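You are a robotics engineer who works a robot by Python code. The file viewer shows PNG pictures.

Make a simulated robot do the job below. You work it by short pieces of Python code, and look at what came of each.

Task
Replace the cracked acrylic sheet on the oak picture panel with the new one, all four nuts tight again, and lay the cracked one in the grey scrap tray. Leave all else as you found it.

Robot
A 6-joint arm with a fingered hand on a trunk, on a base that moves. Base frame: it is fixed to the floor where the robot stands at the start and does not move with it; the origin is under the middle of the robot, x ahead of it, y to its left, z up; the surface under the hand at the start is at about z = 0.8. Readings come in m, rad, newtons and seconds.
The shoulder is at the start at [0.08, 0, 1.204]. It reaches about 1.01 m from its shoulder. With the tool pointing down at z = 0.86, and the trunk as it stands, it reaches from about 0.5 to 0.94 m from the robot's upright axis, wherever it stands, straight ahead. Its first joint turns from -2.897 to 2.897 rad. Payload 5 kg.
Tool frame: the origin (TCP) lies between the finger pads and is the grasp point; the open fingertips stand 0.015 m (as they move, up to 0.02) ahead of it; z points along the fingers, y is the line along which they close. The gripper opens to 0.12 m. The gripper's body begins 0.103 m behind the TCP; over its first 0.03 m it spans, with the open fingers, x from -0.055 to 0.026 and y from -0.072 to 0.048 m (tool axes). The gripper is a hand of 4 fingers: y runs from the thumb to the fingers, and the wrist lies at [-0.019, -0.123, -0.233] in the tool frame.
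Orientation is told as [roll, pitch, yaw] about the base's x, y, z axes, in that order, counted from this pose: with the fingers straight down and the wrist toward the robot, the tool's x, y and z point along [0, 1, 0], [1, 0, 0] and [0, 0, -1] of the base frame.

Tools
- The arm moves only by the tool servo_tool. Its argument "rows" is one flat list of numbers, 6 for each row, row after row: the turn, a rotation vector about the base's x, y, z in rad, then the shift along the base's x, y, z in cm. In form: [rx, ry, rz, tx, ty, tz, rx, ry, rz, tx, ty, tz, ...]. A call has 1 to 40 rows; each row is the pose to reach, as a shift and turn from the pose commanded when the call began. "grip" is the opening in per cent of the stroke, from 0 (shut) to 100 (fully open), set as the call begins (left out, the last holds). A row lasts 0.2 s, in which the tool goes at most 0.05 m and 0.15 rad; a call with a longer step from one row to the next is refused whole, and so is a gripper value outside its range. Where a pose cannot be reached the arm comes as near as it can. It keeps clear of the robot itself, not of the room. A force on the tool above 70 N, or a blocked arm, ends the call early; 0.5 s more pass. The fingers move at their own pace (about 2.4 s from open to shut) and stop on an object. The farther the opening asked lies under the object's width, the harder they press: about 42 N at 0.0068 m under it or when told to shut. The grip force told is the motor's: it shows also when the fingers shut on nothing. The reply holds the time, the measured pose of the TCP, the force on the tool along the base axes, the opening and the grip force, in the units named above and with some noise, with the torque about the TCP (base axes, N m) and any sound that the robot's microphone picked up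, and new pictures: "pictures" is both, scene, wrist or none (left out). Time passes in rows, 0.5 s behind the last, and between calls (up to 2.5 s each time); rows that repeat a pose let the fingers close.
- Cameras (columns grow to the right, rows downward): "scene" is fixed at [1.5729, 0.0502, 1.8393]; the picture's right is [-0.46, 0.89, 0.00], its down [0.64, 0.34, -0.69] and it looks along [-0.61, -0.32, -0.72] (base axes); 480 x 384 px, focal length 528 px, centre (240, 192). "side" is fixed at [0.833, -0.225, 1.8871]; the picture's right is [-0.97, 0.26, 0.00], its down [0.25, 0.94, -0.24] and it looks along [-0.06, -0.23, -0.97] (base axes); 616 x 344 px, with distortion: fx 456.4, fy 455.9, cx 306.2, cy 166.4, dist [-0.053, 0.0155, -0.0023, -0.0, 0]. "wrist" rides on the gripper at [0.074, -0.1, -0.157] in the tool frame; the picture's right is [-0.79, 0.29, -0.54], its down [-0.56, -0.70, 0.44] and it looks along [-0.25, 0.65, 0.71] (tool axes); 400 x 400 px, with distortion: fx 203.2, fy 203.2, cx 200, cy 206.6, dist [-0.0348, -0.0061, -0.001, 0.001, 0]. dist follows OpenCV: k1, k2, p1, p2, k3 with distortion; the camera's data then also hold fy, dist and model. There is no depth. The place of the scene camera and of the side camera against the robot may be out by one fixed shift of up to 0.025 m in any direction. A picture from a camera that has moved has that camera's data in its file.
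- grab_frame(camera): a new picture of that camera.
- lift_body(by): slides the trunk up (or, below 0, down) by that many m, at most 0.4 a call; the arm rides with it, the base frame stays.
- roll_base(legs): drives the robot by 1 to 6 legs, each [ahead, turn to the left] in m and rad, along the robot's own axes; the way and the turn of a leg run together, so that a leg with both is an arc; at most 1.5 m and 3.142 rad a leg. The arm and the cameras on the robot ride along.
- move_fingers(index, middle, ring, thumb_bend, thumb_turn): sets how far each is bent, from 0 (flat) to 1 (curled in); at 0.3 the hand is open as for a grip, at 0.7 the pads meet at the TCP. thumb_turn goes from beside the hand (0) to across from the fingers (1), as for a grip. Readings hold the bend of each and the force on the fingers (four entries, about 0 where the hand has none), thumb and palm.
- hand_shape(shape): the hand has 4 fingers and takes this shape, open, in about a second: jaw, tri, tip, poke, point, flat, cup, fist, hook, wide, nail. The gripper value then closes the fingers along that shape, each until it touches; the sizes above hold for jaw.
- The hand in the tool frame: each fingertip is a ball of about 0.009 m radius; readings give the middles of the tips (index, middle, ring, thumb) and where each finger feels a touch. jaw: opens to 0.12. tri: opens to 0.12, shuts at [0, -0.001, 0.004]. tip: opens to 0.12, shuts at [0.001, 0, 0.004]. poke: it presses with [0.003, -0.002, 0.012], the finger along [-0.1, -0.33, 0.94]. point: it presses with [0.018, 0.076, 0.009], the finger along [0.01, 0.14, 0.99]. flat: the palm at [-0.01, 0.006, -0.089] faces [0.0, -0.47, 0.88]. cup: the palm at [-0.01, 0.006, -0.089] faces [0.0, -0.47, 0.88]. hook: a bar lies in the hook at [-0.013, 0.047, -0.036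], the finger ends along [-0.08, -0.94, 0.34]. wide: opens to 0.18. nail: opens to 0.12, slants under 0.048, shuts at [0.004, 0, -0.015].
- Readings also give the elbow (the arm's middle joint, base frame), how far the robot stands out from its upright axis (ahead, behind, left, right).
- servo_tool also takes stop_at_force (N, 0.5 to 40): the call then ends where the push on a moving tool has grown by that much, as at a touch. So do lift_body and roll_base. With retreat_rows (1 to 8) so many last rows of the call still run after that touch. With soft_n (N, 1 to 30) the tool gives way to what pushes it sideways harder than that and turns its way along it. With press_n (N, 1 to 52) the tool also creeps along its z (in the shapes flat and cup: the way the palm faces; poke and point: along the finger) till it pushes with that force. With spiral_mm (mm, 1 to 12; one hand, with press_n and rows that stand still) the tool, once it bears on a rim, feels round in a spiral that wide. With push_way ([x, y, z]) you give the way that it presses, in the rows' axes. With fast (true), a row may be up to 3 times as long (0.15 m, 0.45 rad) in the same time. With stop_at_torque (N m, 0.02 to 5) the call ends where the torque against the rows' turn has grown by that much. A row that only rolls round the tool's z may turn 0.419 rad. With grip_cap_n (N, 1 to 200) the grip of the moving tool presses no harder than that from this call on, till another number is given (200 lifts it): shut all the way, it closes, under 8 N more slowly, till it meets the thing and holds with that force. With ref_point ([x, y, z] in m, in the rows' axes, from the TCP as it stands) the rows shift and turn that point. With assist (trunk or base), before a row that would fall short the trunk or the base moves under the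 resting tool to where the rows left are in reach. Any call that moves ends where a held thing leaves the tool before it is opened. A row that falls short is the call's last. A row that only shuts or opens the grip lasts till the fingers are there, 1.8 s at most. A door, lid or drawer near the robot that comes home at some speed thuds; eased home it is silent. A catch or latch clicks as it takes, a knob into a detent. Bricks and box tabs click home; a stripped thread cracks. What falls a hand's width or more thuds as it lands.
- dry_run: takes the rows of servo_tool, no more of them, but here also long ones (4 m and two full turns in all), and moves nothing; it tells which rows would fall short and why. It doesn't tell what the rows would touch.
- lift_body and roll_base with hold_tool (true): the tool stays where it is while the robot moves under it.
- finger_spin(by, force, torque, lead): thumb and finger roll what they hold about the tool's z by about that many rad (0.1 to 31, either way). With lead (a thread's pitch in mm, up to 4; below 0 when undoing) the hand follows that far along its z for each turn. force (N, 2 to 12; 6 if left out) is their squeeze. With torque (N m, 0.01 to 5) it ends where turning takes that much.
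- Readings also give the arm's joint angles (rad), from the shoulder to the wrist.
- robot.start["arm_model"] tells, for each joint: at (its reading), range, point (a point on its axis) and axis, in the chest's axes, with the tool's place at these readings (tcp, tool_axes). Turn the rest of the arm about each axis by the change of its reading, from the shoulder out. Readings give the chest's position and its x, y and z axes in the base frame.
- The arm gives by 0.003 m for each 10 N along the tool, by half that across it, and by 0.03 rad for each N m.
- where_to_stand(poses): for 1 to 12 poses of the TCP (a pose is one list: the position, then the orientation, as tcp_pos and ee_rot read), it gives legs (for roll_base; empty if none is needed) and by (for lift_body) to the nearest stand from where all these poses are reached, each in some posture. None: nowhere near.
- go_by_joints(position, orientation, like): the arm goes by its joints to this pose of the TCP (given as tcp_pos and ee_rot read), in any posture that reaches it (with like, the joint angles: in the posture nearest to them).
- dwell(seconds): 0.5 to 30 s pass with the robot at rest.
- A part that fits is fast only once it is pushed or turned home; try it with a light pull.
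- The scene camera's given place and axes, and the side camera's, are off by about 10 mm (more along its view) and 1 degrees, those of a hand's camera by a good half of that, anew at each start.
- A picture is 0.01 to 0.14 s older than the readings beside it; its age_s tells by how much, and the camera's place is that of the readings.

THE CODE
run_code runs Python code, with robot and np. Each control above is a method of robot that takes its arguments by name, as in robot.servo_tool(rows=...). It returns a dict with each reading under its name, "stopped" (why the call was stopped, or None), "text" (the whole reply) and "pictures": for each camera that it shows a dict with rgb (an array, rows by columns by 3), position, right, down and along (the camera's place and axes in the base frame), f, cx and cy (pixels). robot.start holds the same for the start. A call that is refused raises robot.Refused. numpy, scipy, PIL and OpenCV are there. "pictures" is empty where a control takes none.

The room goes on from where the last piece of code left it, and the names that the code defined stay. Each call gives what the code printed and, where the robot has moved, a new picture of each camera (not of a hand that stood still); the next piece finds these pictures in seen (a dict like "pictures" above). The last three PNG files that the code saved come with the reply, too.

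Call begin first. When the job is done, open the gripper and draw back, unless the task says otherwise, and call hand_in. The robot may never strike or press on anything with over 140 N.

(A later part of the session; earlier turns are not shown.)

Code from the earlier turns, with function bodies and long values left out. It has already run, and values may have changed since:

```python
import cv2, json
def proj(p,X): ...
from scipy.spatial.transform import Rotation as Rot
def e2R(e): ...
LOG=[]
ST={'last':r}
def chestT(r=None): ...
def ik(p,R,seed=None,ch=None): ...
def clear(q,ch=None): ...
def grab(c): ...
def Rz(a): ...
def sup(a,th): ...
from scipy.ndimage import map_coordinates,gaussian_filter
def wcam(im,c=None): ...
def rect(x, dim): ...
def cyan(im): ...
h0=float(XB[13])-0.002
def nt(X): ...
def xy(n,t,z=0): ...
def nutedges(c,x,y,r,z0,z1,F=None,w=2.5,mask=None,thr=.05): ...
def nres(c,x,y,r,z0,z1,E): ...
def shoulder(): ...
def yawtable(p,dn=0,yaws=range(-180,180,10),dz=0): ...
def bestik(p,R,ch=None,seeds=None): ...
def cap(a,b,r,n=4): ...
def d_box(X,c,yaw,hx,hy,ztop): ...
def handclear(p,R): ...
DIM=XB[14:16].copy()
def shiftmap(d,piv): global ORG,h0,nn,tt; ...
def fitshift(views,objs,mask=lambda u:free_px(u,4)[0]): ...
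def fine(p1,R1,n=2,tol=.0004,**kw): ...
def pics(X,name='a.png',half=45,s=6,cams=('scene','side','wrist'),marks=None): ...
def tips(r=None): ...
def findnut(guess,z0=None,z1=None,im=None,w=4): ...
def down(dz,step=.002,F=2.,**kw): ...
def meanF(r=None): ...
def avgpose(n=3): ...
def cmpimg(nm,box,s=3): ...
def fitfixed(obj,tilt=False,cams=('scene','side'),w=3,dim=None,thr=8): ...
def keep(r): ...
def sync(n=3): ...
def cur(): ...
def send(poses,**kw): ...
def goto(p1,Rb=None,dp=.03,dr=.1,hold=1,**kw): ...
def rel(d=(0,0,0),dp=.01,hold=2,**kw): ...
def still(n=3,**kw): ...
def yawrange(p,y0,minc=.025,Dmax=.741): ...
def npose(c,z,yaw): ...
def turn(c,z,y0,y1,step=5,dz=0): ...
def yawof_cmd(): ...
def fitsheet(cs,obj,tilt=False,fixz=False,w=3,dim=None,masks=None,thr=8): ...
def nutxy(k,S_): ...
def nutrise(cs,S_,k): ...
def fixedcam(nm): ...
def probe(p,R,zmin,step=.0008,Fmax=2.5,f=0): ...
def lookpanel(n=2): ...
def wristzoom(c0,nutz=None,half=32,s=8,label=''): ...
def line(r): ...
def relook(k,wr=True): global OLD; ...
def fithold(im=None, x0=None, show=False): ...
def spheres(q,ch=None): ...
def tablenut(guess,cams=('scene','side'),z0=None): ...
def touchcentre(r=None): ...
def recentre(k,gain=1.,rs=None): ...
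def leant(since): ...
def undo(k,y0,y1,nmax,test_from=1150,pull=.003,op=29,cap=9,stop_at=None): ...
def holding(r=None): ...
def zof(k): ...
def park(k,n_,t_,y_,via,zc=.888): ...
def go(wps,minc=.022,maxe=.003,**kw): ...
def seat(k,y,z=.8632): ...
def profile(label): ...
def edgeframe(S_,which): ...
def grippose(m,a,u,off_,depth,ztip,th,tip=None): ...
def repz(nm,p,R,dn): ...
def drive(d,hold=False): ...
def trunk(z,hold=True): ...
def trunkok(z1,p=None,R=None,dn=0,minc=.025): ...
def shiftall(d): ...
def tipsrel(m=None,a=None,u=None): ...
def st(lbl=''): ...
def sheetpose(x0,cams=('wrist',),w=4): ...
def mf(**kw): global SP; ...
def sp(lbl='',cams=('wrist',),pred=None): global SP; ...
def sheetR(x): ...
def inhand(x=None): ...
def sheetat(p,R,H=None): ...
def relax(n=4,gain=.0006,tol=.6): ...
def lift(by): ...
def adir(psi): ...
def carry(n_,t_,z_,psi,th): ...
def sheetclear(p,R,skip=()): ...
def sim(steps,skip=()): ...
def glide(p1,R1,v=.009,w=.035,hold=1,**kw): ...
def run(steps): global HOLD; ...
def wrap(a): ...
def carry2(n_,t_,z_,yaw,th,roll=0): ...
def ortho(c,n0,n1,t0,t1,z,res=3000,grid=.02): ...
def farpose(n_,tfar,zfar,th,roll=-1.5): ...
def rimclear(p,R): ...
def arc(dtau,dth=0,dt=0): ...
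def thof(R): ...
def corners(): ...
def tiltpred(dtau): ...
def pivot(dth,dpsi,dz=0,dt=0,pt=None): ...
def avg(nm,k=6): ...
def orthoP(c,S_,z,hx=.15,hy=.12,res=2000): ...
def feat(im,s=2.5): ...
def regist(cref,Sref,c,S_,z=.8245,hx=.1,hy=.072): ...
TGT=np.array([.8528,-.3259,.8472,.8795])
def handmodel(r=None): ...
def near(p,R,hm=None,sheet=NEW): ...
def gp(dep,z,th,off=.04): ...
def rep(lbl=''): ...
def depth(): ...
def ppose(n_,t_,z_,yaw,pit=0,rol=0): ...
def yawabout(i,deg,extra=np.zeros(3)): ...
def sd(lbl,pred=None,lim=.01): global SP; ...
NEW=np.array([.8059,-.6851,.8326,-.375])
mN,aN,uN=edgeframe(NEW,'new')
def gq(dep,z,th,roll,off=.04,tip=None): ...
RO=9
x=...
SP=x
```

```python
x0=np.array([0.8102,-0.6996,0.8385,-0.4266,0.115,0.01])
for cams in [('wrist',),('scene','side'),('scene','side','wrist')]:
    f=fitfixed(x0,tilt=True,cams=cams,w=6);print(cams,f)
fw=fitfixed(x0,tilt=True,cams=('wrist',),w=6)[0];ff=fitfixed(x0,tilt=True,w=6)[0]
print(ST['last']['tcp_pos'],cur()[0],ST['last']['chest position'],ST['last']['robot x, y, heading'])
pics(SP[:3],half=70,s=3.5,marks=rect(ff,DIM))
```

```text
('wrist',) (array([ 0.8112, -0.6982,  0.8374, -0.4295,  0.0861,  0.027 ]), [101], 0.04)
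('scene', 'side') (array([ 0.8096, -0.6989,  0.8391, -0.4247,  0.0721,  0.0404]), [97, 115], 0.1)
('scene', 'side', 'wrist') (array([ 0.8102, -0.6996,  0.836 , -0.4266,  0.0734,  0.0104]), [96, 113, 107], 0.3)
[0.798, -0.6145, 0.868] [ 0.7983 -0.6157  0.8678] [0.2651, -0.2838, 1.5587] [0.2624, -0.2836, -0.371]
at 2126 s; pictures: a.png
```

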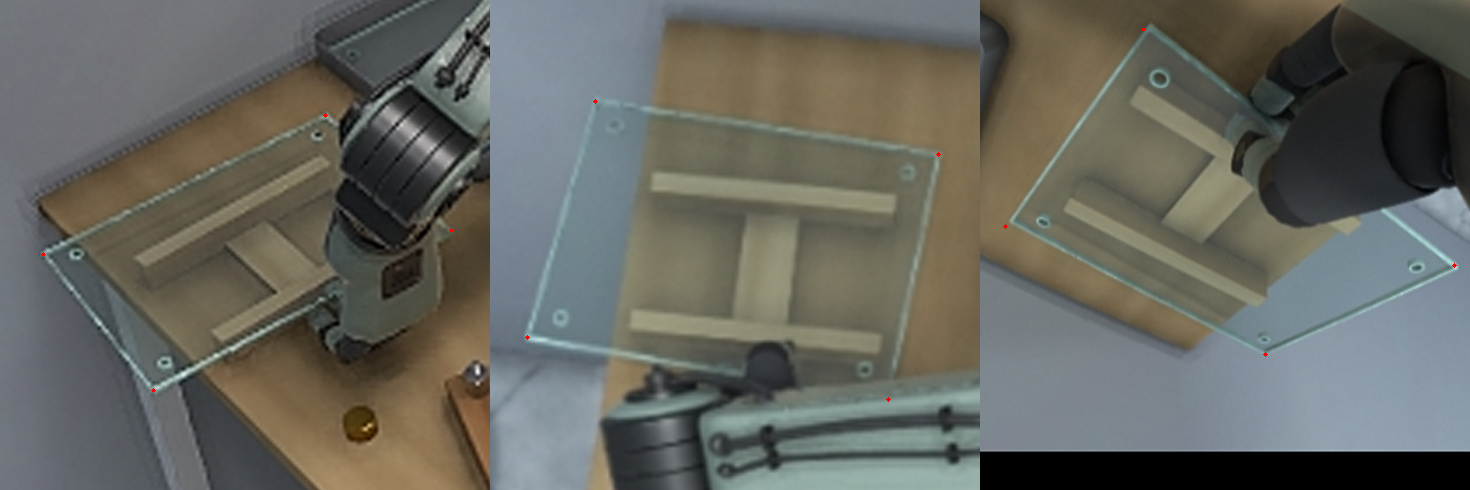

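```python
SP=fw.copy()
def sw(lbl,pred=None):
    global SP
    x0=SP if pred is None else pred
    f=fitfixed(x0,tilt=True,cams=('wrist',),w=6)
    if np.linalg.norm(f[0][:3]-x0[:3])>.02 or min(f[1])<30 or f[2]>.15: print('LOST',f);raise RuntimeError('lost')
    SP=f[0];r=ST['last'];print(lbl,r['t'],r['finger forces'][:5],r['bend'][:4],'tilt',SP[4:].round(3),'yaw %.3f'%SP[3],depth().tolist())
sw('now')
keep(robot.move_fingers(middle=.53));sw('middle');print(ST['last']['fingertips'])
keep(robot.dwell(seconds=1));sw('wait');print(ST['last']['fingertips'],meanF())
```

```text
now 2126.2 [11.4, 0.0, 0.1, 0.1, 10.0] [0.53, 0.49, 0.42, 0.84] tilt [0.086 0.027] yaw -0.430 [[0.0545, 0.0225, -0.0109], [0.0337, 0.0179, -0.0166], [0.0116, 0.0089, -0.0257], [0.0557, 0.0094, 0.0071]]
middle 2127.6 [14.3, 1.5, 0.1, 0.0, 14.7] [0.52, 0.52, 0.42, 0.84] tilt [0.09  0.012] yaw -0.428 [[0.0551, 0.0221, -0.01], [0.0318, 0.0191, -0.0107], [0.0116, 0.0085, -0.0251], [0.0556, 0.0073, 0.0072]]
[[0.0082, 0.034, 0.0061], [-0.0152, 0.0354, 0.0047], [-0.0358, 0.0522, 0.0001], [0.0079, 0.0223, -0.0133]]
wait 2128.6 [12.5, 4.5, 0.0, 0.0, 16.4] [0.52, 0.52, 0.42, 0.83] tilt [0.082 0.012] yaw -0.426 [[0.0538, 0.0205, -0.0104], [0.032, 0.0177, -0.0107], [0.0105, 0.0077, -0.025], [0.0547, 0.0078, 0.0063]]
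[[0.008, 0.0346, 0.0055], [-0.0139, 0.0356, 0.004], [-0.0358, 0.0522, 0.0001], [0.0081, 0.0229, -0.0119]] [ 0.38 -0.13 -0.1 ]
at 2129 s; pictures: scene, wrist, side
```

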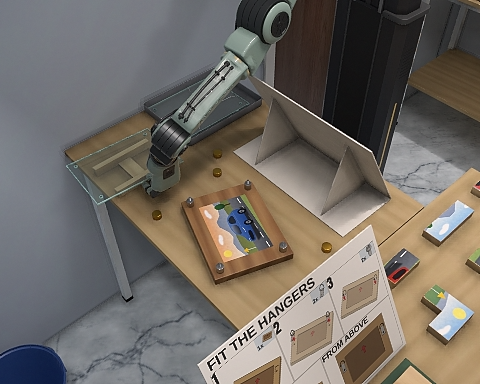

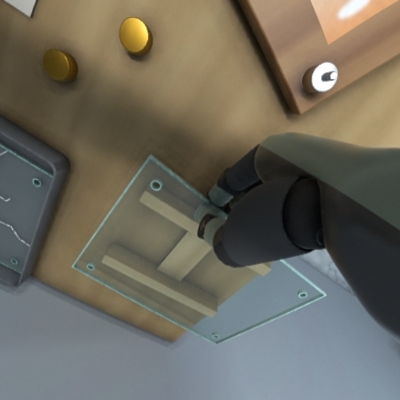

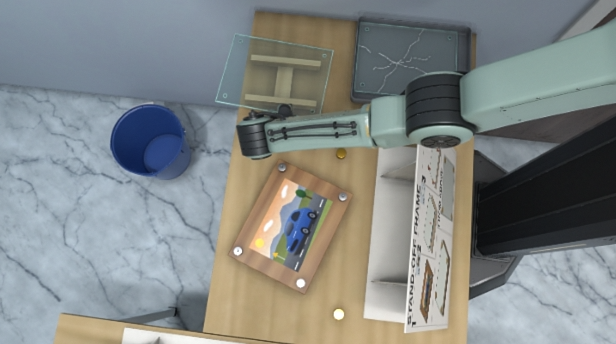

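```python
t0=ST['last']['t']
for dz in [.008,.012]:
    p,R=cur();glide(p+[0,0,dz],R,v=.003,hold=3);x=SP.copy();x[2]+=dz*.6;x[4]+=dz*2;sw('lift',pred=x);print('   ',rect(SP,DIM)[:,2].round(4),meanF().round(1),ST['last']['fingertips'])
for i in range(2):
    keep(robot.dwell(seconds=1.5));sw('wait');print('   ',rect(SP,DIM)[:,2].round(4),meanF().round(1),inhand()[0].round(4))
```

```text
lift 2130.2 [11.5, 3.4, 0.1, 0.0, 12.8] [0.53, 0.53, 0.42, 0.84] tilt [0.149 0.018] yaw -0.424 [[0.0528, 0.0227, -0.0113], [0.0308, 0.0186, -0.0128], [0.0095, 0.0108, -0.0267], [0.0544, 0.0098, 0.0073]]
    [0.8299 0.8593 0.8547 0.8252] [-0.2  0.  -1.8] [[0.0079, 0.0344, 0.0056], [-0.0143, 0.0369, 0.0031], [-0.0358, 0.0522, 0.0001], [0.0087, 0.0196, -0.0116]]
lift 2131.9 [11.4, 4.8, 0.1, 0.0, 14.0] [0.52, 0.52, 0.42, 0.84] tilt [0.2   0.024] yaw -0.479 [[0.0538, 0.0244, -0.011], [0.0313, 0.0216, -0.0112], [0.0107, 0.0107, -0.027], [0.0554, 0.0095, 0.0058]]
    [0.8318 0.8713 0.865  0.8255] [ 0.  -0.1 -2.6] [[0.0085, 0.0346, 0.006], [-0.0142, 0.0349, 0.0055], [-0.0358, 0.0522, 0.0001], [0.0085, 0.0211, -0.0121]]
wait 2133.4 [11.4, 4.9, 0.0, 0.1, 13.9] [0.52, 0.52, 0.42, 0.84] tilt [0.2   0.023] yaw -0.481 [[0.0539, 0.0244, -0.011], [0.0313, 0.0215, -0.0112], [0.0107, 0.0106, -0.0271], [0.0554, 0.0095, 0.0058]]
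    [0.8317 0.8712 0.8652 0.8257] [ 0.2 -0.2 -2.3] [-0.0373  0.0077  0.0829]
wait 2134.9 [11.5, 4.9, 0.0, 0.0, 13.9] [0.52, 0.52, 0.42, 0.84] tilt [0.2   0.024] yaw -0.481 [[0.0538, 0.0245, -0.0112], [0.0313, 0.0216, -0.0114], [0.0107, 0.0107, -0.0272], [0.0554, 0.0095, 0.0057]]
    [0.8319 0.8714 0.8653 0.8258] [-0.2 -0.  -2.4] [-0.0373  0.0076  0.0828]
at 2135 s; pictures: scene, wrist, side
```

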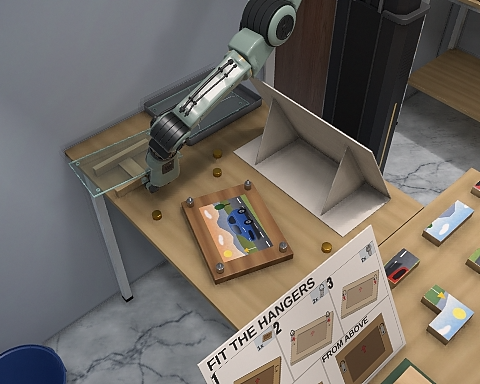

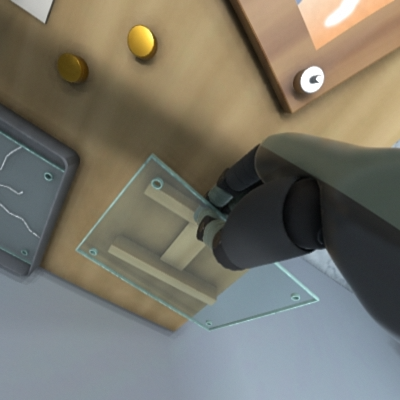

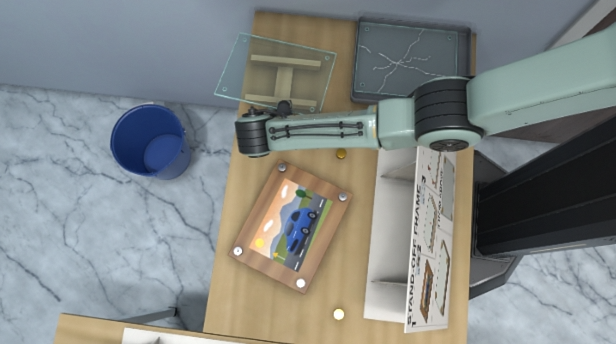

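```python
SP=np.r_[SP[:3],SP[3]+np.pi,-SP[4],-SP[5]]
def depth():
    R=sheetR(SP);Y=(tips()-SP[:3])@R;return np.c_[Y[:,0],.1+Y[:,1],Y[:,2]].round(4)
sw('conv');HOLD=inhand();print(HOLD,nt(TGT[:3]),np.degrees(TGT[3]-h0)+90)
def hp(c,yaw,th,rollv=0.):
    psi=np.degrees(yaw-h0)+90;ro=0.
    for i in range(8):
        R=Rot.from_rotvec(adir(psi)*ro).as_matrix()@sup(adir(psi),th);x=sheetat(np.zeros(3),R);psi+=np.degrees(wrap(yaw-x[3]));ro+=rollv-x[5]
    return np.array(c)-R@HOLD[0],R
def hq(n_,t_,z_,psi,th): return hp(xy(n_,t_,z_),h0+np.radians(psi-90),th)
print(sheetat(*hq(.95,-.33,.925,262,22)))
NEWsave=NEW.copy()
steps=[('tool',*hq(.98,-.37,.90,263,22)),('tool',*hq(.95,-.31,.925,255,23)),('base',.04),('tool',*hq(.935,-.2,.925,232,24)),('base',.055),('tool',*hq(.92,-.12,.925,203,24)),('trunk',1.535),('tool',*hq(.915,-.05,.92,175,23)),('trunk',1.50),('tool',*hp(np.r_[TGT[:2],.905],TGT[3],22)),('lift',-.025),('lift',-.015)]
sim(steps,skip=('s.new',))
```

```text
conv 2134.9 [11.5, 4.9, 0.0, 0.0, 13.9] [0.52, 0.52, 0.42, 0.84] tilt [-0.201 -0.024] yaw 2.661 [[0.0538, 0.0245, -0.0112], [0.0313, 0.0216, -0.0114], [0.0107, 0.0107, -0.0272], [0.0554, 0.0095, 0.0056]]
(array([-0.0373,  0.0076,  0.0828]), array([[ 0.9946,  0.1033, -0.0006],
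       [ 0.0201, -0.1984, -0.9799],
       [-0.1014,  0.9746, -0.1994]])) [ 0.912  -0.0167  0.8472] 160.3167094650952
[ 0.7818 -0.6334  0.925   2.6542 -0.1841  0.    ]
tool err 0.0000 j4 0.84 j6 1.55 j7 1.42 [-0.13  0.43  0.    1.06 -0.54 -1.55 -1.42] {'card': (0.048, 'fore'), 'table': (0.044, 'tip'), 's.tray': (0.038, '')}
tool err 0.0000 j4 1.08 j6 1.73 j7 1.37 [-0.23  0.45  0.    1.11 -0.5  -1.73 -1.24] {'card': (0.05, 'fore'), 's.tray': (0.053, '')}
base err 0.0000 j4 1.15 j6 1.79 j7 1.26 [-0.25  0.34  0.    1.29 -0.5  -1.79 -1.26] {'card': (0.037, 'fore')}
tool err 0.0000 j4 0.79 j6 1.84 j7 1.16 [-0.35  0.64  0.    0.79 -0.34 -1.81 -0.7 ] {'card': (0.044, 'fore')}
base err 0.0000 j4 0.87 j6 1.95 j7 0.71 [-0.39  0.46  0.    1.11 -0.34 -1.95 -0.71] {}
tool err 0.0000 j4 0.61 j6 1.95 j7 0.64 [-0.35  0.74  0.    0.61 -0.11 -1.84 -0.18] {'s.panel': (0.043, '')}
trunk err 0.0000 j4 0.64 j6 1.95 j7 0.19 [-0.35  0.71  0.    0.75 -0.12 -1.95 -0.19] {'s.panel': (0.043, '')}
tool err 0.0010 j4 0.21 j6 1.92 j7 0.22 [-0.27  0.96  0.    0.21  0.1  -1.68  0.22] {'s.panel': (0.04, '')}
trunk err 0.0095 j4 0.03 j6 1.65 j7 0.21 [-0.27  1.08  0.    0.03  0.1  -1.65  0.21] {'s.panel': (0.04, '')}
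tool err 0.0084 j4 0.03 j6 1.64 j7 0.40 [-0.23  1.05  0.    0.03  0.21 -1.61  0.4 ] {'s.panel': (0.027, '')}
lift err 0.0072 j4 0.03 j6 1.61 j7 0.40 [-0.23  1.05  0.    0.03  0.21 -1.61  0.4 ] {'table': (0.055, 'tip'), 's.panel': (0.002, '')}
lift err 0.0072 j4 0.03 j6 1.61 j7 0.40 [-0.23  1.05  0.    0.03  0.21 -1.61  0.4 ] {'table': (0.04, 'tip'), 's.panel': (0.0, '')}
at 2135 s; pictures: none, as the robot has not moved
```

```python
mT,aT,uT=edgeframe(TGT,'old')
cp0,cR0=chestT();b0=nt([*ST['last']['robot x, y, heading'][:2],0])[0];print(b0,cp0)
def relpose(dep,z,th,off=.054,dpsi=6):
    a=Rz(np.radians(dpsi))@aT;R=sup(a,th);X=mT+uT*off+aT*dep;X[2]=z;return X-R@np.array([.008,.036,.005]),R
for bn in [.438,.455,.47]:
  for tz in [1.559,1.53,1.50,1.47,1.44]:
    ch=(np.r_[cp0[:2],tz]+cR0[:,0]*(bn-b0),cR0);o=[]
    for p,R in [hp(np.r_[TGT[:2],.89],TGT[3],22),hp(np.r_[TGT[:2],.862],TGT[3],22),relpose(.022,.836,26),relpose(-.02,.836,32)]:
        q,e=ik(p,R,[-.2,.6,0,.9,.2,-1.8,.4],ch);o.append('e%.1f j4 %.2f j6 %.2f c%.3f'%(e*1e3,q[3],q[5],clear(q,ch)['card'][0]))
    print(bn,tz,' | '.join(o))
```

```text
0.3424764608009674 [ 0.2652 -0.2839  1.5587]
0.438 1.559 e19.2 j4 0.21 j6 -1.56 c0.231 | e31.1 j4 0.21 j6 -1.50 c0.219 | e29.0 j4 0.21 j6 -1.40 c0.205 | e30.3 j4 0.21 j6 -1.33 c0.214
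0.438 1.53 e7.4 j4 0.21 j6 -1.62 c0.221 | e18.8 j4 0.21 j6 -1.56 c0.208 | e16.1 j4 0.21 j6 -1.46 c0.195 | e17.6 j4 0.21 j6 -1.39 c0.204
0.438 1.5 e0.0 j4 0.45 j6 -1.79 c0.170 | e6.7 j4 0.21 j6 -1.62 c0.199 | e3.4 j4 0.21 j6 -1.52 c0.185 | e5.3 j4 0.21 j6 -1.45 c0.196
0.438 1.47 e0.0 j4 0.67 j6 -1.95 c0.128 | e0.0 j4 0.47 j6 -1.81 c0.147 | e0.0 j4 0.56 j6 -1.75 c0.118 | e0.0 j4 0.51 j6 -1.66 c0.138
0.438 1.44 e8.7 j4 0.71 j6 -2.01 c0.121 | e0.0 j4 0.68 j6 -1.95 c0.112 | e0.0 j4 0.75 j6 -1.89 c0.089 | e0.0 j4 0.71 j6 -1.80 c0.105
0.455 1.559 e8.9 j4 0.21 j6 -1.57 c0.236 | e21.0 j4 0.21 j6 -1.51 c0.223 | e19.2 j4 0.21 j6 -1.41 c0.210 | e20.1 j4 0.21 j6 -1.34 c0.220
0.455 1.53 e0.0 j4 0.42 j6 -1.73 c0.189 | e8.5 j4 0.21 j6 -1.57 c0.214 | e6.0 j4 0.21 j6 -1.47 c0.200 | e7.3 j4 0.21 j6 -1.40 c0.210
0.455 1.5 e0.0 j4 0.67 j6 -1.90 c0.140 | e0.0 j4 0.44 j6 -1.75 c0.164 | e0.0 j4 0.52 j6 -1.69 c0.137 | e0.0 j4 0.48 j6 -1.60 c0.155
0.455 1.47 e1.3 j4 0.81 j6 -2.01 c0.116 | e0.0 j4 0.68 j6 -1.91 c0.122 | e0.0 j4 0.73 j6 -1.83 c0.099 | e0.0 j4 0.70 j6 -1.75 c0.115
0.455 1.44 e20.6 j4 0.72 j6 -2.01 c0.128 | e2.6 j4 0.80 j6 -2.01 c0.105 | e0.0 j4 0.88 j6 -1.94 c0.082 | e0.0 j4 0.85 j6 -1.86 c0.096
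0.47 1.559 e0.0 j4 0.25 j6 -1.60 c0.233 | e12.2 j4 0.21 j6 -1.52 c0.228 | e10.6 j4 0.21 j6 -1.42 c0.214 | e11.3 j4 0.21 j6 -1.35 c0.224
0.47 1.53 e0.0 j4 0.63 j6 -1.83 c0.158 | e0.0 j4 0.30 j6 -1.62 c0.203 | e0.0 j4 0.41 j6 -1.58 c0.170 | e0.0 j4 0.36 j6 -1.49 c0.188
0.47 1.5 e0.0 j4 0.80 j6 -1.96 c0.126 | e0.0 j4 0.64 j6 -1.84 c0.138 | e0.0 j4 0.69 j6 -1.76 c0.116 | e0.0 j4 0.66 j6 -1.68 c0.131
0.47 1.47 e11.1 j4 0.82 j6 -2.01 c0.120 | e0.0 j4 0.81 j6 -1.96 c0.110 | e0.0 j4 0.85 j6 -1.88 c0.090 | e0.0 j4 0.83 j6 -1.80 c0.105
0.47 1.44 e30.9 j4 0.73 j6 -2.01 c0.135 | e12.5 j4 0.82 j6 -2.01 c0.111 | e0.0 j4 0.97 j6 -1.98 c0.077 | e0.0 j4 0.95 j6 -1.91 c0.091
at 2135 s; pictures: none, as the robot has not moved
```

```python
steps=[('tool',*hq(.985,-.37,.895,263,22)),('tool',*hq(.96,-.31,.915,255,22)),('base',.04),('tool',*hq(.945,-.2,.915,232,22)),('base',.055),('tool',*hq(.93,-.14,.915,210,22)),('base',.023),('tool',*hq(.92,-.09,.91,190,22)),('trunk',1.53),('tool',*hp(np.r_[TGT[:2],.90],TGT[3],22)),('trunk',1.515),('lift',-.017)]
sim(steps,skip=('s.new',))
```

```text
tool err 0.0000 j4 0.82 j6 1.52 j7 1.40 [-0.13  0.45  0.    1.02 -0.54 -1.52 -1.4 ] {'card': (0.051, 'fore'), 'table': (0.043, 'tip'), 's.tray': (0.039, '')}
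tool err 0.0000 j4 1.00 j6 1.67 j7 1.35 [-0.23  0.49  0.    1.   -0.51 -1.67 -1.21] {'card': (0.054, 'fore'), 's.tray': (0.05, '')}
base err 0.0000 j4 1.04 j6 1.74 j7 1.23 [-0.25  0.37  0.    1.19 -0.51 -1.74 -1.23] {'card': (0.041, 'fore')}
tool err 0.0000 j4 0.50 j6 1.77 j7 1.13 [-0.35  0.77  0.    0.5  -0.35 -1.68 -0.64] {'card': (0.05, 'fore'), 's.panel': (0.055, '')}
base err 0.0000 j4 0.63 j6 1.89 j7 0.68 [-0.39  0.53  0.    0.95 -0.35 -1.89 -0.68] {'s.panel': (0.055, '')}
tool err 0.0000 j4 0.40 j6 1.88 j7 0.62 [-0.36  0.82  0.    0.4  -0.17 -1.73 -0.27] {'s.panel': (0.037, '')}
base err 0.0000 j4 0.49 j6 1.87 j7 0.28 [-0.37  0.67  0.    0.69 -0.17 -1.87 -0.28] {'s.panel': (0.037, '')}
tool err 0.0017 j4 0.21 j6 1.85 j7 0.22 [-0.32  0.9   0.    0.21 -0.01 -1.65  0.02] {'s.panel': (0.032, '')}
trunk err 0.0077 j4 0.03 j6 1.60 j7 0.02 [-0.32  1.01  0.    0.03 -0.01 -1.6   0.02] {'s.panel': (0.032, '')}
tool err 0.0084 j4 0.03 j6 1.60 j7 0.39 [-0.24  1.    0.    0.03  0.21 -1.55  0.39] {'s.panel': (0.022, '')}
trunk err 0.0143 j4 0.03 j6 1.58 j7 0.39 [-0.24  1.01  0.    0.03  0.21 -1.58  0.39] {'s.panel': (0.022, '')}
lift err 0.0143 j4 0.03 j6 1.58 j7 0.39 [-0.24  1.01  0.    0.03  0.21 -1.58  0.39] {'table': (0.055, 'tip'), 's.panel': (0.005, '')}
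at 2135 s; pictures: none, as the robot has not moved
```

```python
def plan():
    return [('tool',*hq(.985,-.37,.895,263,22)),('tool',*hq(.96,-.31,.915,255,22)),('base',.045),('tool',*hq(.94,-.2,.912,232,22)),('base',.073),('tool',*hq(.93,-.14,.908,210,22)),('trunk',1.53),('tool',*hq(.92,-.08,.905,187,22)),('trunk',1.51),('tool',*hp(np.r_[TGT[:2],.898],TGT[3],22)),('lift',-.015)]
sim(plan(),skip=('s.new',))
```

```text
tool err 0.0000 j4 0.82 j6 1.52 j7 1.40 [-0.13  0.45  0.    1.02 -0.54 -1.52 -1.4 ] {'card': (0.051, 'fore'), 'table': (0.043, 'tip'), 's.tray': (0.039, '')}
tool err 0.0000 j4 1.00 j6 1.67 j7 1.35 [-0.23  0.49  0.    1.   -0.51 -1.67 -1.21] {'card': (0.054, 'fore'), 's.tray': (0.05, '')}
base err 0.0000 j4 1.05 j6 1.75 j7 1.23 [-0.25  0.36  0.    1.22 -0.51 -1.75 -1.23] {'card': (0.039, 'fore')}
tool err 0.0000 j4 0.59 j6 1.79 j7 1.14 [-0.36  0.71  0.    0.59 -0.35 -1.73 -0.65] {'card': (0.047, 'fore'), 's.panel': (0.052, ''), 's.tray': (0.059, '')}
base err 0.0000 j4 0.73 j6 1.94 j7 0.68 [-0.41  0.44  0.    1.08 -0.35 -1.94 -0.68] {'s.panel': (0.052, '')}
tool err 0.0000 j4 0.64 j6 1.93 j7 0.61 [-0.37  0.68  0.    0.64 -0.17 -1.84 -0.28] {'s.panel': (0.03, '')}
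trunk err 0.0000 j4 0.68 j6 1.96 j7 0.30 [-0.37  0.64  0.    0.81 -0.17 -1.96 -0.3 ] {'s.panel': (0.03, '')}
tool err 0.0000 j4 0.49 j6 1.95 j7 0.24 [-0.31  0.8   0.    0.49  0.02 -1.83  0.07] {'s.panel': (0.027, '')}
trunk err 0.0000 j4 0.53 j6 1.94 j7 0.07 [-0.31  0.76  0.    0.64  0.02 -1.94  0.07] {'s.panel': (0.027, '')}
tool err 0.0000 j4 0.63 j6 1.93 j7 0.48 [-0.24  0.71  0.    0.71  0.22 -1.91  0.48] {'s.panel': (0.02, '')}
lift err 0.0000 j4 0.71 j6 1.91 j7 0.48 [-0.24  0.71  0.    0.71  0.22 -1.91  0.48] {'s.panel': (0.005, '')}
at 2135 s; pictures: none, as the robot has not moved
```

```python
for i in range(6):
    run([plan()[i]]);d=depth();print('   depth',d[[0,1,3],:2].tolist(),ST['last']['t'])
    if d[3,1]<.005: print('shallow');break
```

```text
tool [ 0.1 -0.2 -2.8] [11.3, 5.0, 0.0, 0.0, 13.8, 0.0] [-0.127, 0.454, 0.0, 1.007, -0.539, -1.524, -1.398]
 sheet (array([ 0.7995, -0.6839,  0.8924,  2.6595, -0.2119,  0.0033]), [95], 0.03) [0.9137 0.8719 0.8711 0.9128]
   in hand [-0.0356  0.0089  0.0848] [-0.0267  0.0055  0.01  ]
   depth [[0.053, 0.0234], [0.0311, 0.0198], [0.054, 0.0081]] 2137.3
tool [ 0.1 -0.  -2.4] [10.8, 3.3, 0.0, 0.0, 11.8, 0.0] [-0.232, 0.496, 0.0, 1.005, -0.511, -1.676, -1.222]
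 sheet (array([ 0.8139, -0.5672,  1.0469,  2.4029, -0.0934, -0.3407]), [0], 0.0) [1.0127 0.9945 1.0811 1.0993]
   in hand [-0.0274 -0.0942 -0.014 ] [ 0.0582  0.2162 -0.295 ]
Traceback (most recent call last):
  File "code151", line 2, in <module>
    run([plan()[i]]);d=depth();print('   depth',d[[0,1,3],:2].tolist(),ST['last']['t'])
    ~~~^^^^^^^^^^^^^
  File "code85", line 20, in run
    if np.linalg.norm(H[0]-HOLD[0])>.015: raise RuntimeError('sheet moved')
                                          ^^^^^^^^^^^^^^^^^^^^^^^^^^^^^^^^^
RuntimeError: sheet moved
at 2140 s; pictures: scene, wrist, side
```

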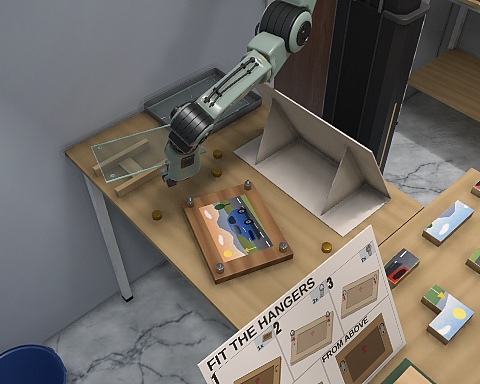

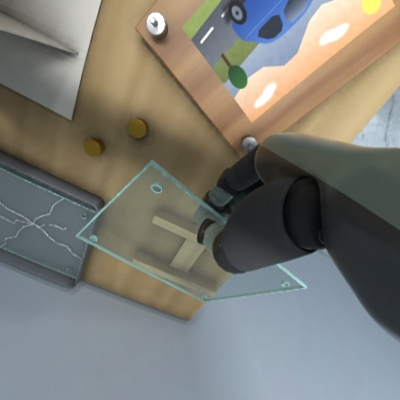

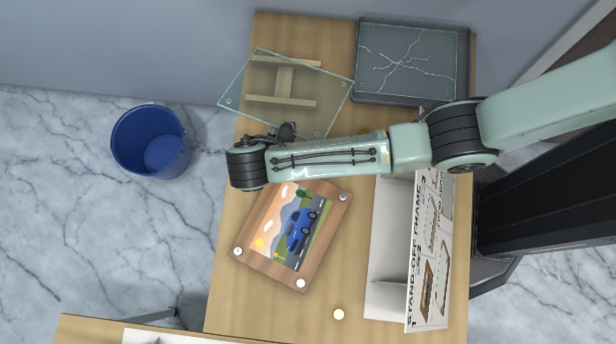

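```python
def refit(cams=('wrist',),span=True):
    r=ST['last'];p,R=np.array(r['tcp_pos']),e2R(r['ee_rot']);piv=np.array(r['fingertips'][0])
    cs=[wcam(grab('wrist')) if n=='wrist' else fixedcam(n) for n in cams];Fs=[cyan(c) for c in cs];res=[]
    for dt_ in np.arange(-.1,.45,.05):
        for dy in np.arange(-.2,.21,.05):
            for dr in [-.1,0,.1]:
                M=HOLD[1]@Rot.from_rotvec([-dt_,dr,0]).as_matrix()@Rz(dy);c_=piv+M@HOLD[1].T@(HOLD[0]-piv);x=sheetat(p,R,(c_,M));C=rect(x,DIM)
                X=np.vstack([C[e]+(C[(e+1)%4]-C[e])*s for e in range(4) for s in np.linspace(.05,.95,25)]);sc=0
                for c,F in zip(cs,Fs):
                    if 'G' not in c: c['G']=cv2.GaussianBlur(np.clip(F-cv2.medianBlur(F.astype(np.float32),5),0,30),(0,0),3)
                    u=proj(c,X);sc+=map_coordinates(c['G'],[u[:,1],u[:,0]],order=1).mean()
                res.append((sc,x))
    res.sort(key=lambda a:-a[0]);out=[fitsheet(cs,x,tilt=True,w=6) for _,x in res[:5]]
    out.sort(key=lambda f:-sum(f[1])/(1+5*f[2]));return out
o=refit()
for f in o: print(f)
SP=o[0][0];print(depth(),rect(SP,DIM)[:,2],ST['last']['fingertips'],ST['last'].get('touch'),ST['last']['bend'],ST['last']['finger forces'])
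print(fitfixed(SP,tilt=True,w=4))
for l in LOG[-5:]: print(l['t'],l['bend'],l['finger forces'],l['fingertips'])
```

```text
(array([ 0.7929, -0.6185,  0.8921,  2.4829, -0.3058, -0.1523]), [98], 0.04)
(array([ 0.7931, -0.6182,  0.8926,  2.4831, -0.3078, -0.1519]), [98], 0.04)
(array([ 0.7932, -0.6182,  0.8927,  2.4831, -0.3078, -0.1517]), [97], 0.04)
(array([ 0.7915, -0.6203,  0.8888,  2.4822, -0.294 , -0.1535]), [96], 0.04)
(array([ 0.7914, -0.6204,  0.8888,  2.483 , -0.2959, -0.1543]), [92], 0.06)
[[ 0.0539  0.0183 -0.0061]
 [ 0.0326  0.0149 -0.0068]
 [ 0.0106  0.004  -0.0174]
 [ 0.0569  0.0039  0.0134]] [0.9025 0.8429 0.8817 0.9413] [[0.0077, 0.0354, 0.0055], [-0.0136, 0.0386, 0.0061], [-0.0358, 0.0522, 0.0001], [0.0058, 0.0169, -0.0103]] [[0.0075, 0.0297, 0.0055], [-0.0147, 0.032, 0.0062], None, [0.0077, 0.025, -0.0102]] [0.52, 0.5, 0.42, 0.83, 1.0] [10.8, 3.3, 0.0, 0.0, 11.8, 0.0]
(array([ 0.7944, -0.6181,  0.9067,  2.4919, -0.2929, -0.1001]), [60, 119], 0.15)
2134.9 [0.52, 0.52, 0.42, 0.84, 1.0] [11.5, 4.9, 0.0, 0.0, 13.9, 0.0] [[0.0085, 0.0346, 0.006], [-0.0142, 0.0349, 0.0055], [-0.0358, 0.0522, 0.0001], [0.0085, 0.0211, -0.0121]]
2136.7 [0.52, 0.52, 0.42, 0.84, 1.0] [11.2, 4.8, 0.0, 0.0, 13.7, 0.1] [[0.0085, 0.0346, 0.006], [-0.0136, 0.0357, 0.0051], [-0.0358, 0.0522, 0.0001], [0.008, 0.0196, -0.0122]]
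2137.3 [0.52, 0.52, 0.42, 0.84, 1.0] [11.3, 5.0, 0.0, 0.0, 13.8, 0.0] [[0.0085, 0.0346, 0.006], [-0.0136, 0.0357, 0.0051], [-0.0358, 0.0522, 0.0001], [0.008, 0.0196, -0.0122]]
2139.6 [0.52, 0.51, 0.42, 0.84, 1.0] [8.5, 3.6, 0.0, 0.1, 9.9, 0.0] [[0.0079, 0.0342, 0.0065], [-0.0137, 0.038, 0.0054], [-0.0358, 0.0522, 0.0001], [0.0071, 0.0126, -0.0096]]
2140.2 [0.52, 0.5, 0.42, 0.83, 1.0] [10.8, 3.3, 0.0, 0.0, 11.8, 0.0] [[0.0077, 0.0354, 0.0055], [-0.0136, 0.0386, 0.0061], [-0.0358, 0.0522, 0.0001], [0.0058, 0.0169, -0.0103]]
at 2140 s; pictures: none, as the robot has not moved
```

```python
keep(robot.dwell(seconds=.5));r=ST['last'];print(r['t'],r['bend'],r['finger forces'],r['fingertips'],r.get('touch'))
x=np.array([0.7944,-0.6181,0.9067,2.4919,-0.2929,-0.1001])
for cams in [('wrist',),('scene','side'),('scene','side','wrist')]:
    f=fitfixed(x,tilt=True,cams=cams,w=6);SP=f[0];print(cams,f,depth().tolist())
```

```text
2140.7 [0.52, 0.53, 0.42, 0.83, 1.0] [9.5, 4.8, 0.1, 0.0, 12.3, 0.0] [[0.0081, 0.0337, 0.006], [-0.0137, 0.0348, 0.004], [-0.0358, 0.0522, 0.0001], [0.0066, 0.021, -0.0139]] [[0.0078, 0.0274, 0.0038], [-0.0144, 0.0286, 0.0031], None, [0.0062, 0.0283, -0.0114]]
('wrist',) (array([ 0.6957, -0.37  ,  0.7618,  5.3834,  0.3569,  0.0717]), [47], 0.02) [[0.1736, 0.1428, 0.1667], [0.1929, 0.153, 0.1644], [0.2106, 0.1652, 0.1459], [0.1682, 0.1616, 0.1799]]
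('scene', 'side') (array([ 0.7943, -0.6175,  0.9064,  2.4831, -0.2675, -0.1109]), [104, 117], 0.19) [[0.0532, 0.0242, -0.0125], [0.0321, 0.0183, -0.0116], [0.0101, 0.0086, -0.0267], [0.0561, 0.006, 0.0023]]
('scene', 'side', 'wrist') (array([ 0.7945, -0.618 ,  0.9062,  2.4891, -0.2697, -0.1063]), [104, 118, 49], 0.23) [[0.0532, 0.0235, -0.0123], [0.032, 0.0178, -0.0115], [0.01, 0.0083, -0.0267], [0.0559, 0.0053, 0.0024]]
at 2141 s; pictures: scene, wrist, side
```

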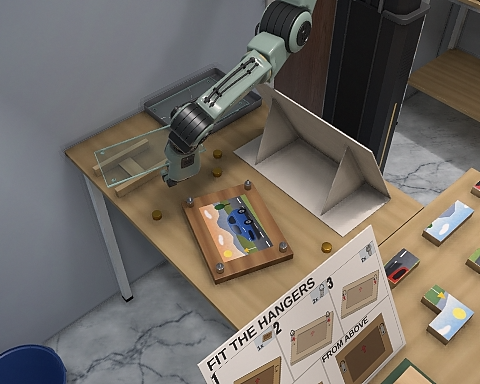

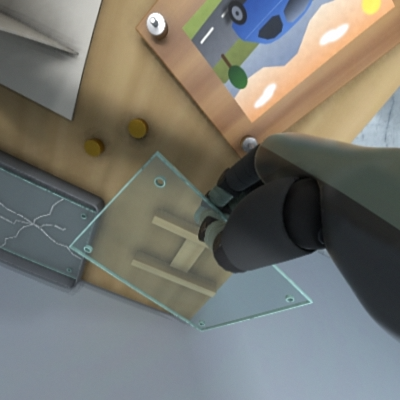

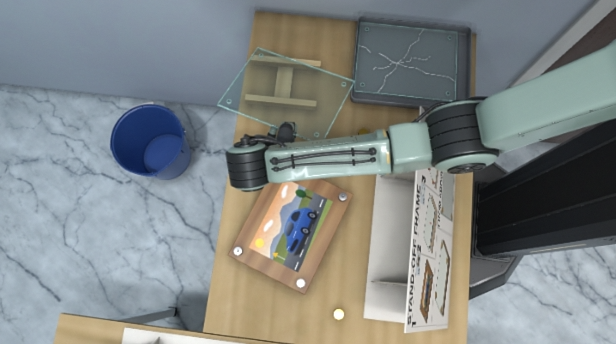

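```python
def look(lbl=''):
    global SP
    r=ST['last'];o=refit();SP=o[0][0];print(lbl,r['t'],r['bend'][:4],r['finger forces'][:5],'thumb',r['fingertips'][3],'tilt',SP[4:].round(3),'yaw %.3f'%SP[3],o[0][1:],'depth',depth()[:,1].tolist())
keep(robot.move_fingers(ring=.50));look()
for i in range(3):
    keep(robot.dwell(seconds=.5));look()
```

```text
2141.6 [0.51, 0.53, 0.5, 0.85] [12.2, 7.5, 0.0, 0.0, 16.6] thumb [0.0083, 0.023, -0.0142] tilt [-0.187  0.114] yaw 2.469 ([101], 0.05) depth [0.0245, 0.0195, 0.0117, 0.0078]
 2142.1 [0.51, 0.54, 0.5, 0.85] [12.8, 7.2, 0.0, 0.0, 17.4] thumb [0.0083, 0.023, -0.0142] tilt [-0.168  0.12 ] yaw 2.458 ([95], 0.05) depth [0.0243, 0.0199, 0.0114, 0.0085]
 2142.6 [0.51, 0.54, 0.5, 0.85] [12.7, 7.3, 0.0, 0.0, 17.5] thumb [0.0083, 0.023, -0.0142] tilt [-0.168  0.121] yaw 2.458 ([99], 0.05) depth [0.0243, 0.0198, 0.0113, 0.0084]
 2143.2 [0.51, 0.54, 0.5, 0.85] [12.7, 7.3, 0.1, 0.1, 17.6] thumb [0.0083, 0.023, -0.0142] tilt [-0.169  0.12 ] yaw 2.458 ([99], 0.06) depth [0.0244, 0.0199, 0.0114, 0.0085]
at 2143 s; pictures: scene, wrist, side
```

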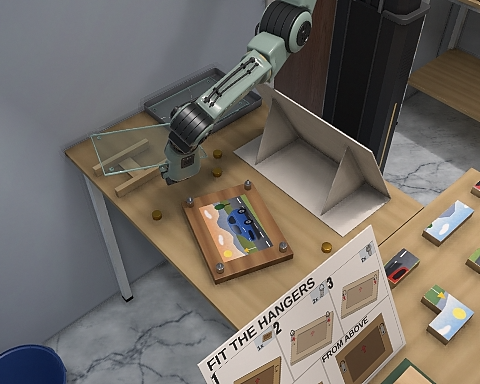

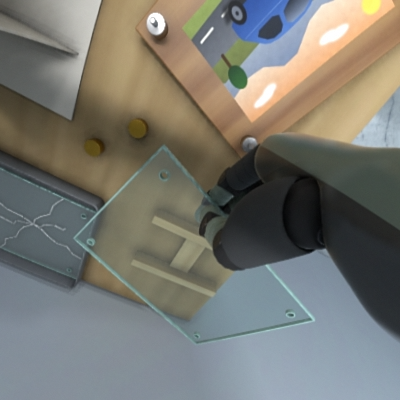

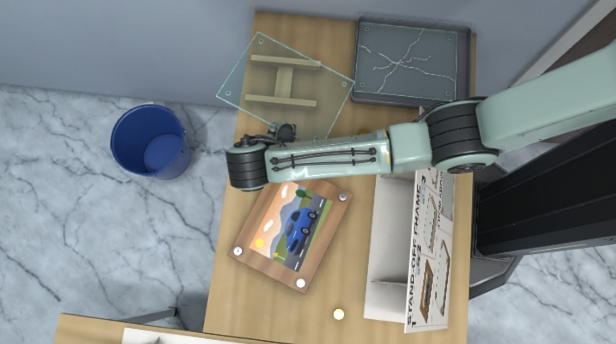

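```python
HOLD=inhand();print(HOLD)
def smooth(p1,R1,v=.006,w=.022,hold=1,**kw):
    p0,Ra=cur();rv=Rot.from_matrix(R1@Ra.T).as_rotvec();d=np.array(p1)-p0
    n=int(np.clip(np.ceil(max(np.linalg.norm(d)/v,np.linalg.norm(rv)/w))+2,3,38))
    s=(1-np.cos(np.pi*np.arange(1,n+1)/n))/2
    poses=[(p0+d*a,Rot.from_rotvec(rv*a).as_matrix()@Ra) for a in s];poses+=[poses[-1]]*hold
    return send(poses,**kw)
def run2(s):
    global HOLD,SP
    t0=ST['last']['t']
    if s[0]=='tool': r=smooth(s[1],s[2],hold=0)
    elif s[0]=='trunk': r=trunk(s[1])
    elif s[0]=='base': r=drive(s[1],True)
    elif s[0]=='lift': r=lift(s[1])
    r=ST['last']
    if r['stopped'] or leant(t0): raise RuntimeError('stop')
    x=sheetat(np.array(r['tcp_pos']),e2R(r['ee_rot']));f=fitfixed(x,tilt=True,cams=('wrist',),w=6)
    if f[1][0]<70 or np.linalg.norm(f[0][:3]-x[:3])>.012: f=refit()[0]
    SP=f[0];H=inhand();d=Rot.from_matrix(H[1]@HOLD[1].T).as_rotvec()
    print(s[0],r['t'],r['bend'][:4],r['finger forces'][:5],'J',r['joint angles'][3],r['joint angles'][5],'tilt',SP[4:].round(3),'dR',d.round(3),'depth',depth()[:,1].tolist(),'z',rect(SP,DIM)[:,2].round(3))
    if np.linalg.norm(d)>.06 or depth()[3,1]<.005: raise RuntimeError('sheet moved')
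    HOLD=H
sim(plan()[1:],skip=('s.new',))
```

```text
(array([-0.031 , -0.0003,  0.083 ]), array([[ 0.9754,  0.176 ,  0.1326],
       [ 0.1693, -0.2138, -0.9621],
       [-0.141 ,  0.9609, -0.2383]]))
tool err 0.0000 j4 0.89 j6 1.68 j7 1.33 [-0.23  0.55  0.    0.89 -0.5  -1.68 -1.33] {'s.tray': (0.058, '')}
base err 0.0000 j4 0.95 j6 1.77 j7 1.35 [-0.25  0.4   0.    1.13 -0.5  -1.77 -1.35] {'card': (0.045, 'fore')}
tool err 0.0000 j4 0.33 j6 1.79 j7 1.26 [-0.35  0.83  0.    0.33 -0.3  -1.63 -0.76] {'card': (0.055, 'fore'), 's.panel': (0.052, '')}
base err 0.0000 j4 0.58 j6 1.94 j7 0.81 [-0.39  0.48  0.    1.   -0.3  -1.94 -0.81] {'s.panel': (0.052, '')}
tool err 0.0000 j4 0.50 j6 1.93 j7 0.74 [-0.35  0.74  0.    0.5  -0.12 -1.79 -0.42] {'s.panel': (0.034, '')}
trunk err 0.0000 j4 0.56 j6 1.93 j7 0.44 [-0.35  0.68  0.    0.72 -0.12 -1.93 -0.44] {'s.panel': (0.034, '')}
tool err 0.0000 j4 0.33 j6 1.91 j7 0.37 [-0.29  0.87  0.    0.33  0.07 -1.75 -0.09] {'s.panel': (0.031, '')}
trunk err 0.0000 j4 0.40 j6 1.90 j7 0.08 [-0.29  0.79  0.    0.56  0.07 -1.9  -0.08] {'s.panel': (0.031, '')}
tool err 0.0000 j4 0.56 j6 1.89 j7 0.33 [-0.22  0.71  0.    0.69  0.27 -1.88  0.33] {'s.panel': (0.024, '')}
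lift err 0.0000 j4 0.69 j6 1.88 j7 0.33 [-0.22  0.71  0.    0.69  0.27 -1.88  0.33] {'table': (0.058, 'hand'), 's.panel': (0.009, '')}
at 2143 s; pictures: none, as the robot has not moved
```

```python
def plan():
    return [('tool',*hq(.955,-.30,.915,252,22)),('base',.05),('tool',*hq(.933,-.2,.912,232,22)),('base',.068),('tool',*hq(.925,-.14,.908,210,22)),('trunk',1.53),('tool',*hq(.912,-.08,.903,187,22)),('trunk',1.51),('tool',*hp(np.r_[TGT[:2],.895],TGT[3],22)),('lift',-.012)]
sim(plan(),skip=('s.new',))
IDXP=0
while IDXP<5:
    s=plan()[IDXP];IDXP+=1;run2(s)
```

```text
tool err 0.0000 j4 0.83 j6 1.68 j7 1.26 [-0.24  0.58  0.    0.83 -0.48 -1.68 -1.26] {'s.tray': (0.059, '')}
base err 0.0000 j4 0.89 j6 1.80 j7 1.29 [-0.26  0.41  0.    1.11 -0.48 -1.8  -1.29] {'card': (0.048, 'fore')}
tool err 0.0000 j4 0.55 j6 1.81 j7 1.21 [-0.35  0.73  0.    0.55 -0.31 -1.74 -0.79] {'card': (0.057, 'fore'), 's.panel': (0.052, '')}
base err 0.0000 j4 0.69 j6 1.95 j7 0.81 [-0.4   0.46  0.    1.03 -0.3  -1.95 -0.81] {'s.panel': (0.052, '')}
tool err 0.0000 j4 0.57 j6 1.94 j7 0.74 [-0.36  0.71  0.    0.57 -0.12 -1.82 -0.42] {'s.panel': (0.034, '')}
trunk err 0.0000 j4 0.61 j6 1.95 j7 0.43 [-0.36  0.66  0.    0.76 -0.12 -1.95 -0.43] {'s.panel': (0.034, '')}
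tool err 0.0000 j4 0.48 j6 1.93 j7 0.37 [-0.3   0.79  0.    0.48  0.07 -1.82 -0.08] {'s.panel': (0.029, '')}
trunk err 0.0000 j4 0.52 j6 1.93 j7 0.08 [-0.3   0.74  0.    0.64  0.07 -1.93 -0.07] {'s.panel': (0.029, '')}
tool err 0.0000 j4 0.61 j6 1.92 j7 0.32 [-0.22  0.71  0.    0.67  0.27 -1.87  0.32] {'s.panel': (0.021, '')}
lift err 0.0000 j4 0.67 j6 1.87 j7 0.32 [-0.22  0.71  0.    0.67  0.27 -1.87  0.32] {'table': (0.058, 'hand'), 's.panel': (0.009, '')}
tool 2145.1 [0.51, 0.53, 0.5, 0.85] [13.0, 7.4, 0.0, 0.0, 17.9] J 0.82 -1.681 tilt [-0.147 -0.001] dR [ 0.    -0.01  -0.007] depth [0.0216, 0.0174, 0.0091, 0.0054] z [0.927 0.898 0.898 0.927]
base None [ 0.3959 -0.1802  0.    ] -0.0272
base 2148.4 [0.51, 0.53, 0.5, 0.85] [13.3, 7.6, 0.0, 0.0, 18.3] J 1.101 -1.796 tilt [-0.142 -0.007] dR [ 0.003 -0.001 -0.001] depth [0.0199, 0.0158, 0.0074, 0.003] z [0.926 0.898 0.9   0.928]
Traceback (most recent call last):
  File "code156", line 6, in <module>
    s=plan()[IDXP];IDXP+=1;run2(s)
                           ~~~~^^^
  File "code155", line 21, in run2
    if np.linalg.norm(d)>.06 or depth()[3,1]<.005: raise RuntimeError('sheet moved')
                                                   ^^^^^^^^^^^^^^^^^^^^^^^^^^^^^^^^^
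RuntimeError: sheet moved
at 2148 s; pictures: scene, wrist, side
```

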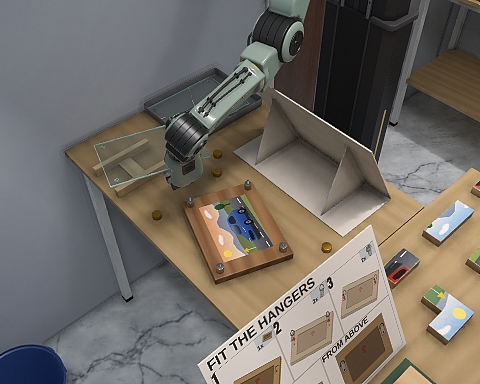

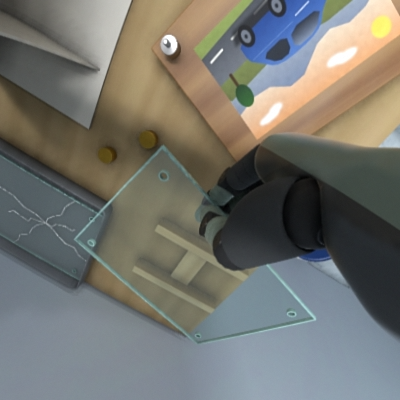

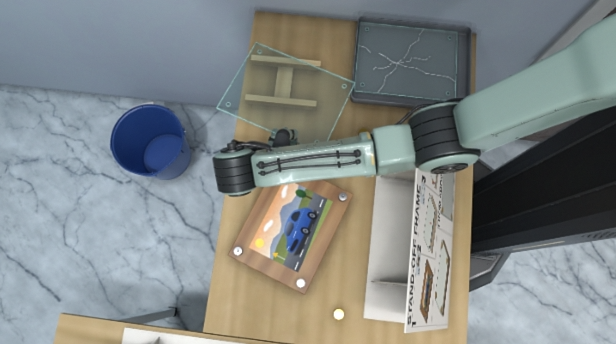

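```python
g=robot.grab_frame(camera='wrist');print([k for k in g.keys()]);print(g['text'][:600])
keep(robot.dwell(seconds=.5));r=ST['last'];im=grab('wrist')
Rt=e2R(r['ee_rot']);Mc=np.stack([im['right'],im['down'],im['along']],1);print(Rt.T@(np.array(im['position'])-r['tcp_pos']),Rt.T@Mc)
look();print(inhand(),HOLD)
```

```text
['stopped', 'text', 'taken', 'pictures']
taken
[ 0.0742 -0.1009 -0.1535] [[-0.7883 -0.5612 -0.2523]
 [ 0.291  -0.7014  0.6506]
 [-0.5421  0.4395  0.7162]]
 2148.9 [0.51, 0.53, 0.5, 0.85] [13.3, 7.6, 0.0, 0.0, 18.3] thumb [0.0079, 0.0241, -0.015] tilt [-0.142 -0.007] yaw 2.486 ([108], 0.04) depth [0.0199, 0.0158, 0.0074, 0.003]
(array([-0.0316, -0.0006,  0.087 ]), array([[ 0.9782,  0.1641,  0.1272],
       [ 0.1618, -0.2186, -0.9623],
       [-0.1301,  0.9619, -0.2404]])) (array([-0.0315,  0.0005,  0.0856]), array([[ 0.978 ,  0.1649,  0.1281],
       [ 0.1625, -0.2154, -0.9629],
       [-0.1312,  0.9625, -0.2374]]))
at 2149 s; pictures: scene, wrist, side
```

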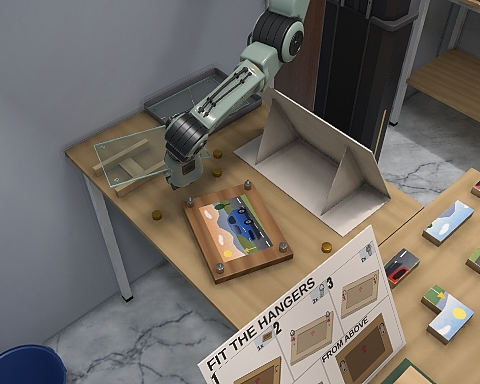

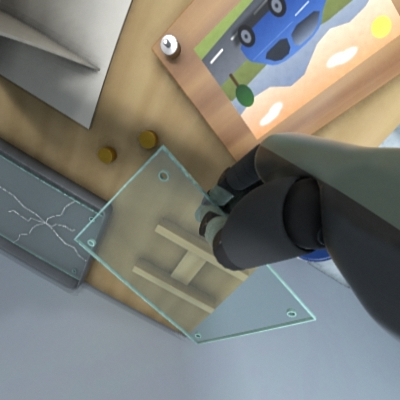

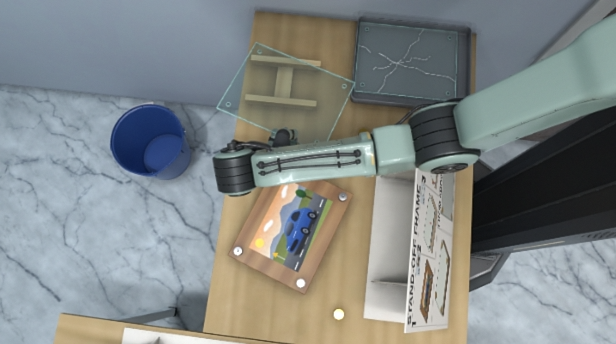

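```python
CPOS=np.array([.074,-.1,-.157]);MN=np.array([[-0.7883,-0.5612,-0.2523],[0.291,-0.7014,0.6506],[-0.5421,0.4395,0.7162]]);U_,_,V_=np.linalg.svd(MN);MN=U_@V_
def camtool(im=None):
    im=im or grab('wrist');R=np.stack([im['right'],im['down'],im['along']],1)@MN.T;return np.array(im['position'])-R@CPOS,R
def inhand(x=None):
    x=SP if x is None else x;p,R=camtool();return R.T@(x[:3]-p),R.T@sheetR(x)
def depth():
    c,M=inhand();Y=(np.array(ST['last']['fingertips'])-c)@M;return np.c_[Y[:,0],.1+Y[:,1],Y[:,2]].round(4)
print(depth(),inhand(),camtool()[0],ST['last']['tcp_pos'],cur()[0]);HOLD=inhand()
while IDXP<5:
    s=plan()[IDXP];IDXP+=1;run2(s);print('     ',(camtool()[0]-ST['last']['tcp_pos']).round(4),(camtool()[0]-cur()[0]).round(4))
```

```text
[[ 0.0548  0.0235 -0.011 ]
 [ 0.0329  0.0194 -0.0116]
 [ 0.0133  0.011  -0.0186]
 [ 0.0555  0.0066  0.0058]] (array([-0.0319,  0.0003,  0.0834]), array([[ 0.9782,  0.1641,  0.1271],
       [ 0.1618, -0.2186, -0.9623],
       [-0.1301,  0.9619, -0.2403]])) [ 0.8063 -0.5273  0.9482] [0.8082, -0.5242, 0.9487] [ 0.8082 -0.5242  0.9487]
tool 2153.4 [0.51, 0.53, 0.5, 0.85] [13.7, 7.7, 0.0, 0.0, 19.0] J 0.565 -1.742 tilt [-0.147  0.   ] dR [-0.    -0.002  0.001] depth [0.0231, 0.019, 0.0107, 0.0062] z [0.925 0.896 0.896 0.925]
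      [-0.0008  0.0006  0.0005] [-0.0015 -0.0011 -0.0008]
base None [ 0.4642 -0.1784  0.    ] -0.0252
base 2156.6 [0.51, 0.53, 0.5, 0.85] [14.0, 7.8, 0.1, 0.0, 19.2] J 1.045 -1.958 tilt [-0.146 -0.001] dR [-0.002  0.    -0.001] depth [0.0232, 0.0191, 0.0108, 0.0063] z [0.925 0.897 0.897 0.926]
      [-0.0008 -0.0013 -0.0006] [-0.0007 -0.0013 -0.0006]
tool 2161.0 [0.53, 0.53, 0.5, 0.79] [10.3, 2.3, 0.0, 0.1, 10.8] J 0.574 -1.82 tilt [-0.435 -0.235] dR [-0.316 -0.008 -0.2  ] depth [0.0192, 0.0133, 0.0084, 0.0065] z [0.886 0.803 0.861 0.944]
Traceback (most recent call last):
  File "code158", line 10, in <module>
    s=plan()[IDXP];IDXP+=1;run2(s);print('     ',(camtool()[0]-ST['last']['tcp_pos']).round(4),(camtool()[0]-cur()[0]).round(4))
                           ~~~~^^^
  File "code155", line 21, in run2
    if np.linalg.norm(d)>.06 or depth()[3,1]<.005: raise RuntimeError('sheet moved')
                                                   ^^^^^^^^^^^^^^^^^^^^^^^^^^^^^^^^^
RuntimeError: sheet moved
at 2161 s; pictures: scene, wrist, side
```

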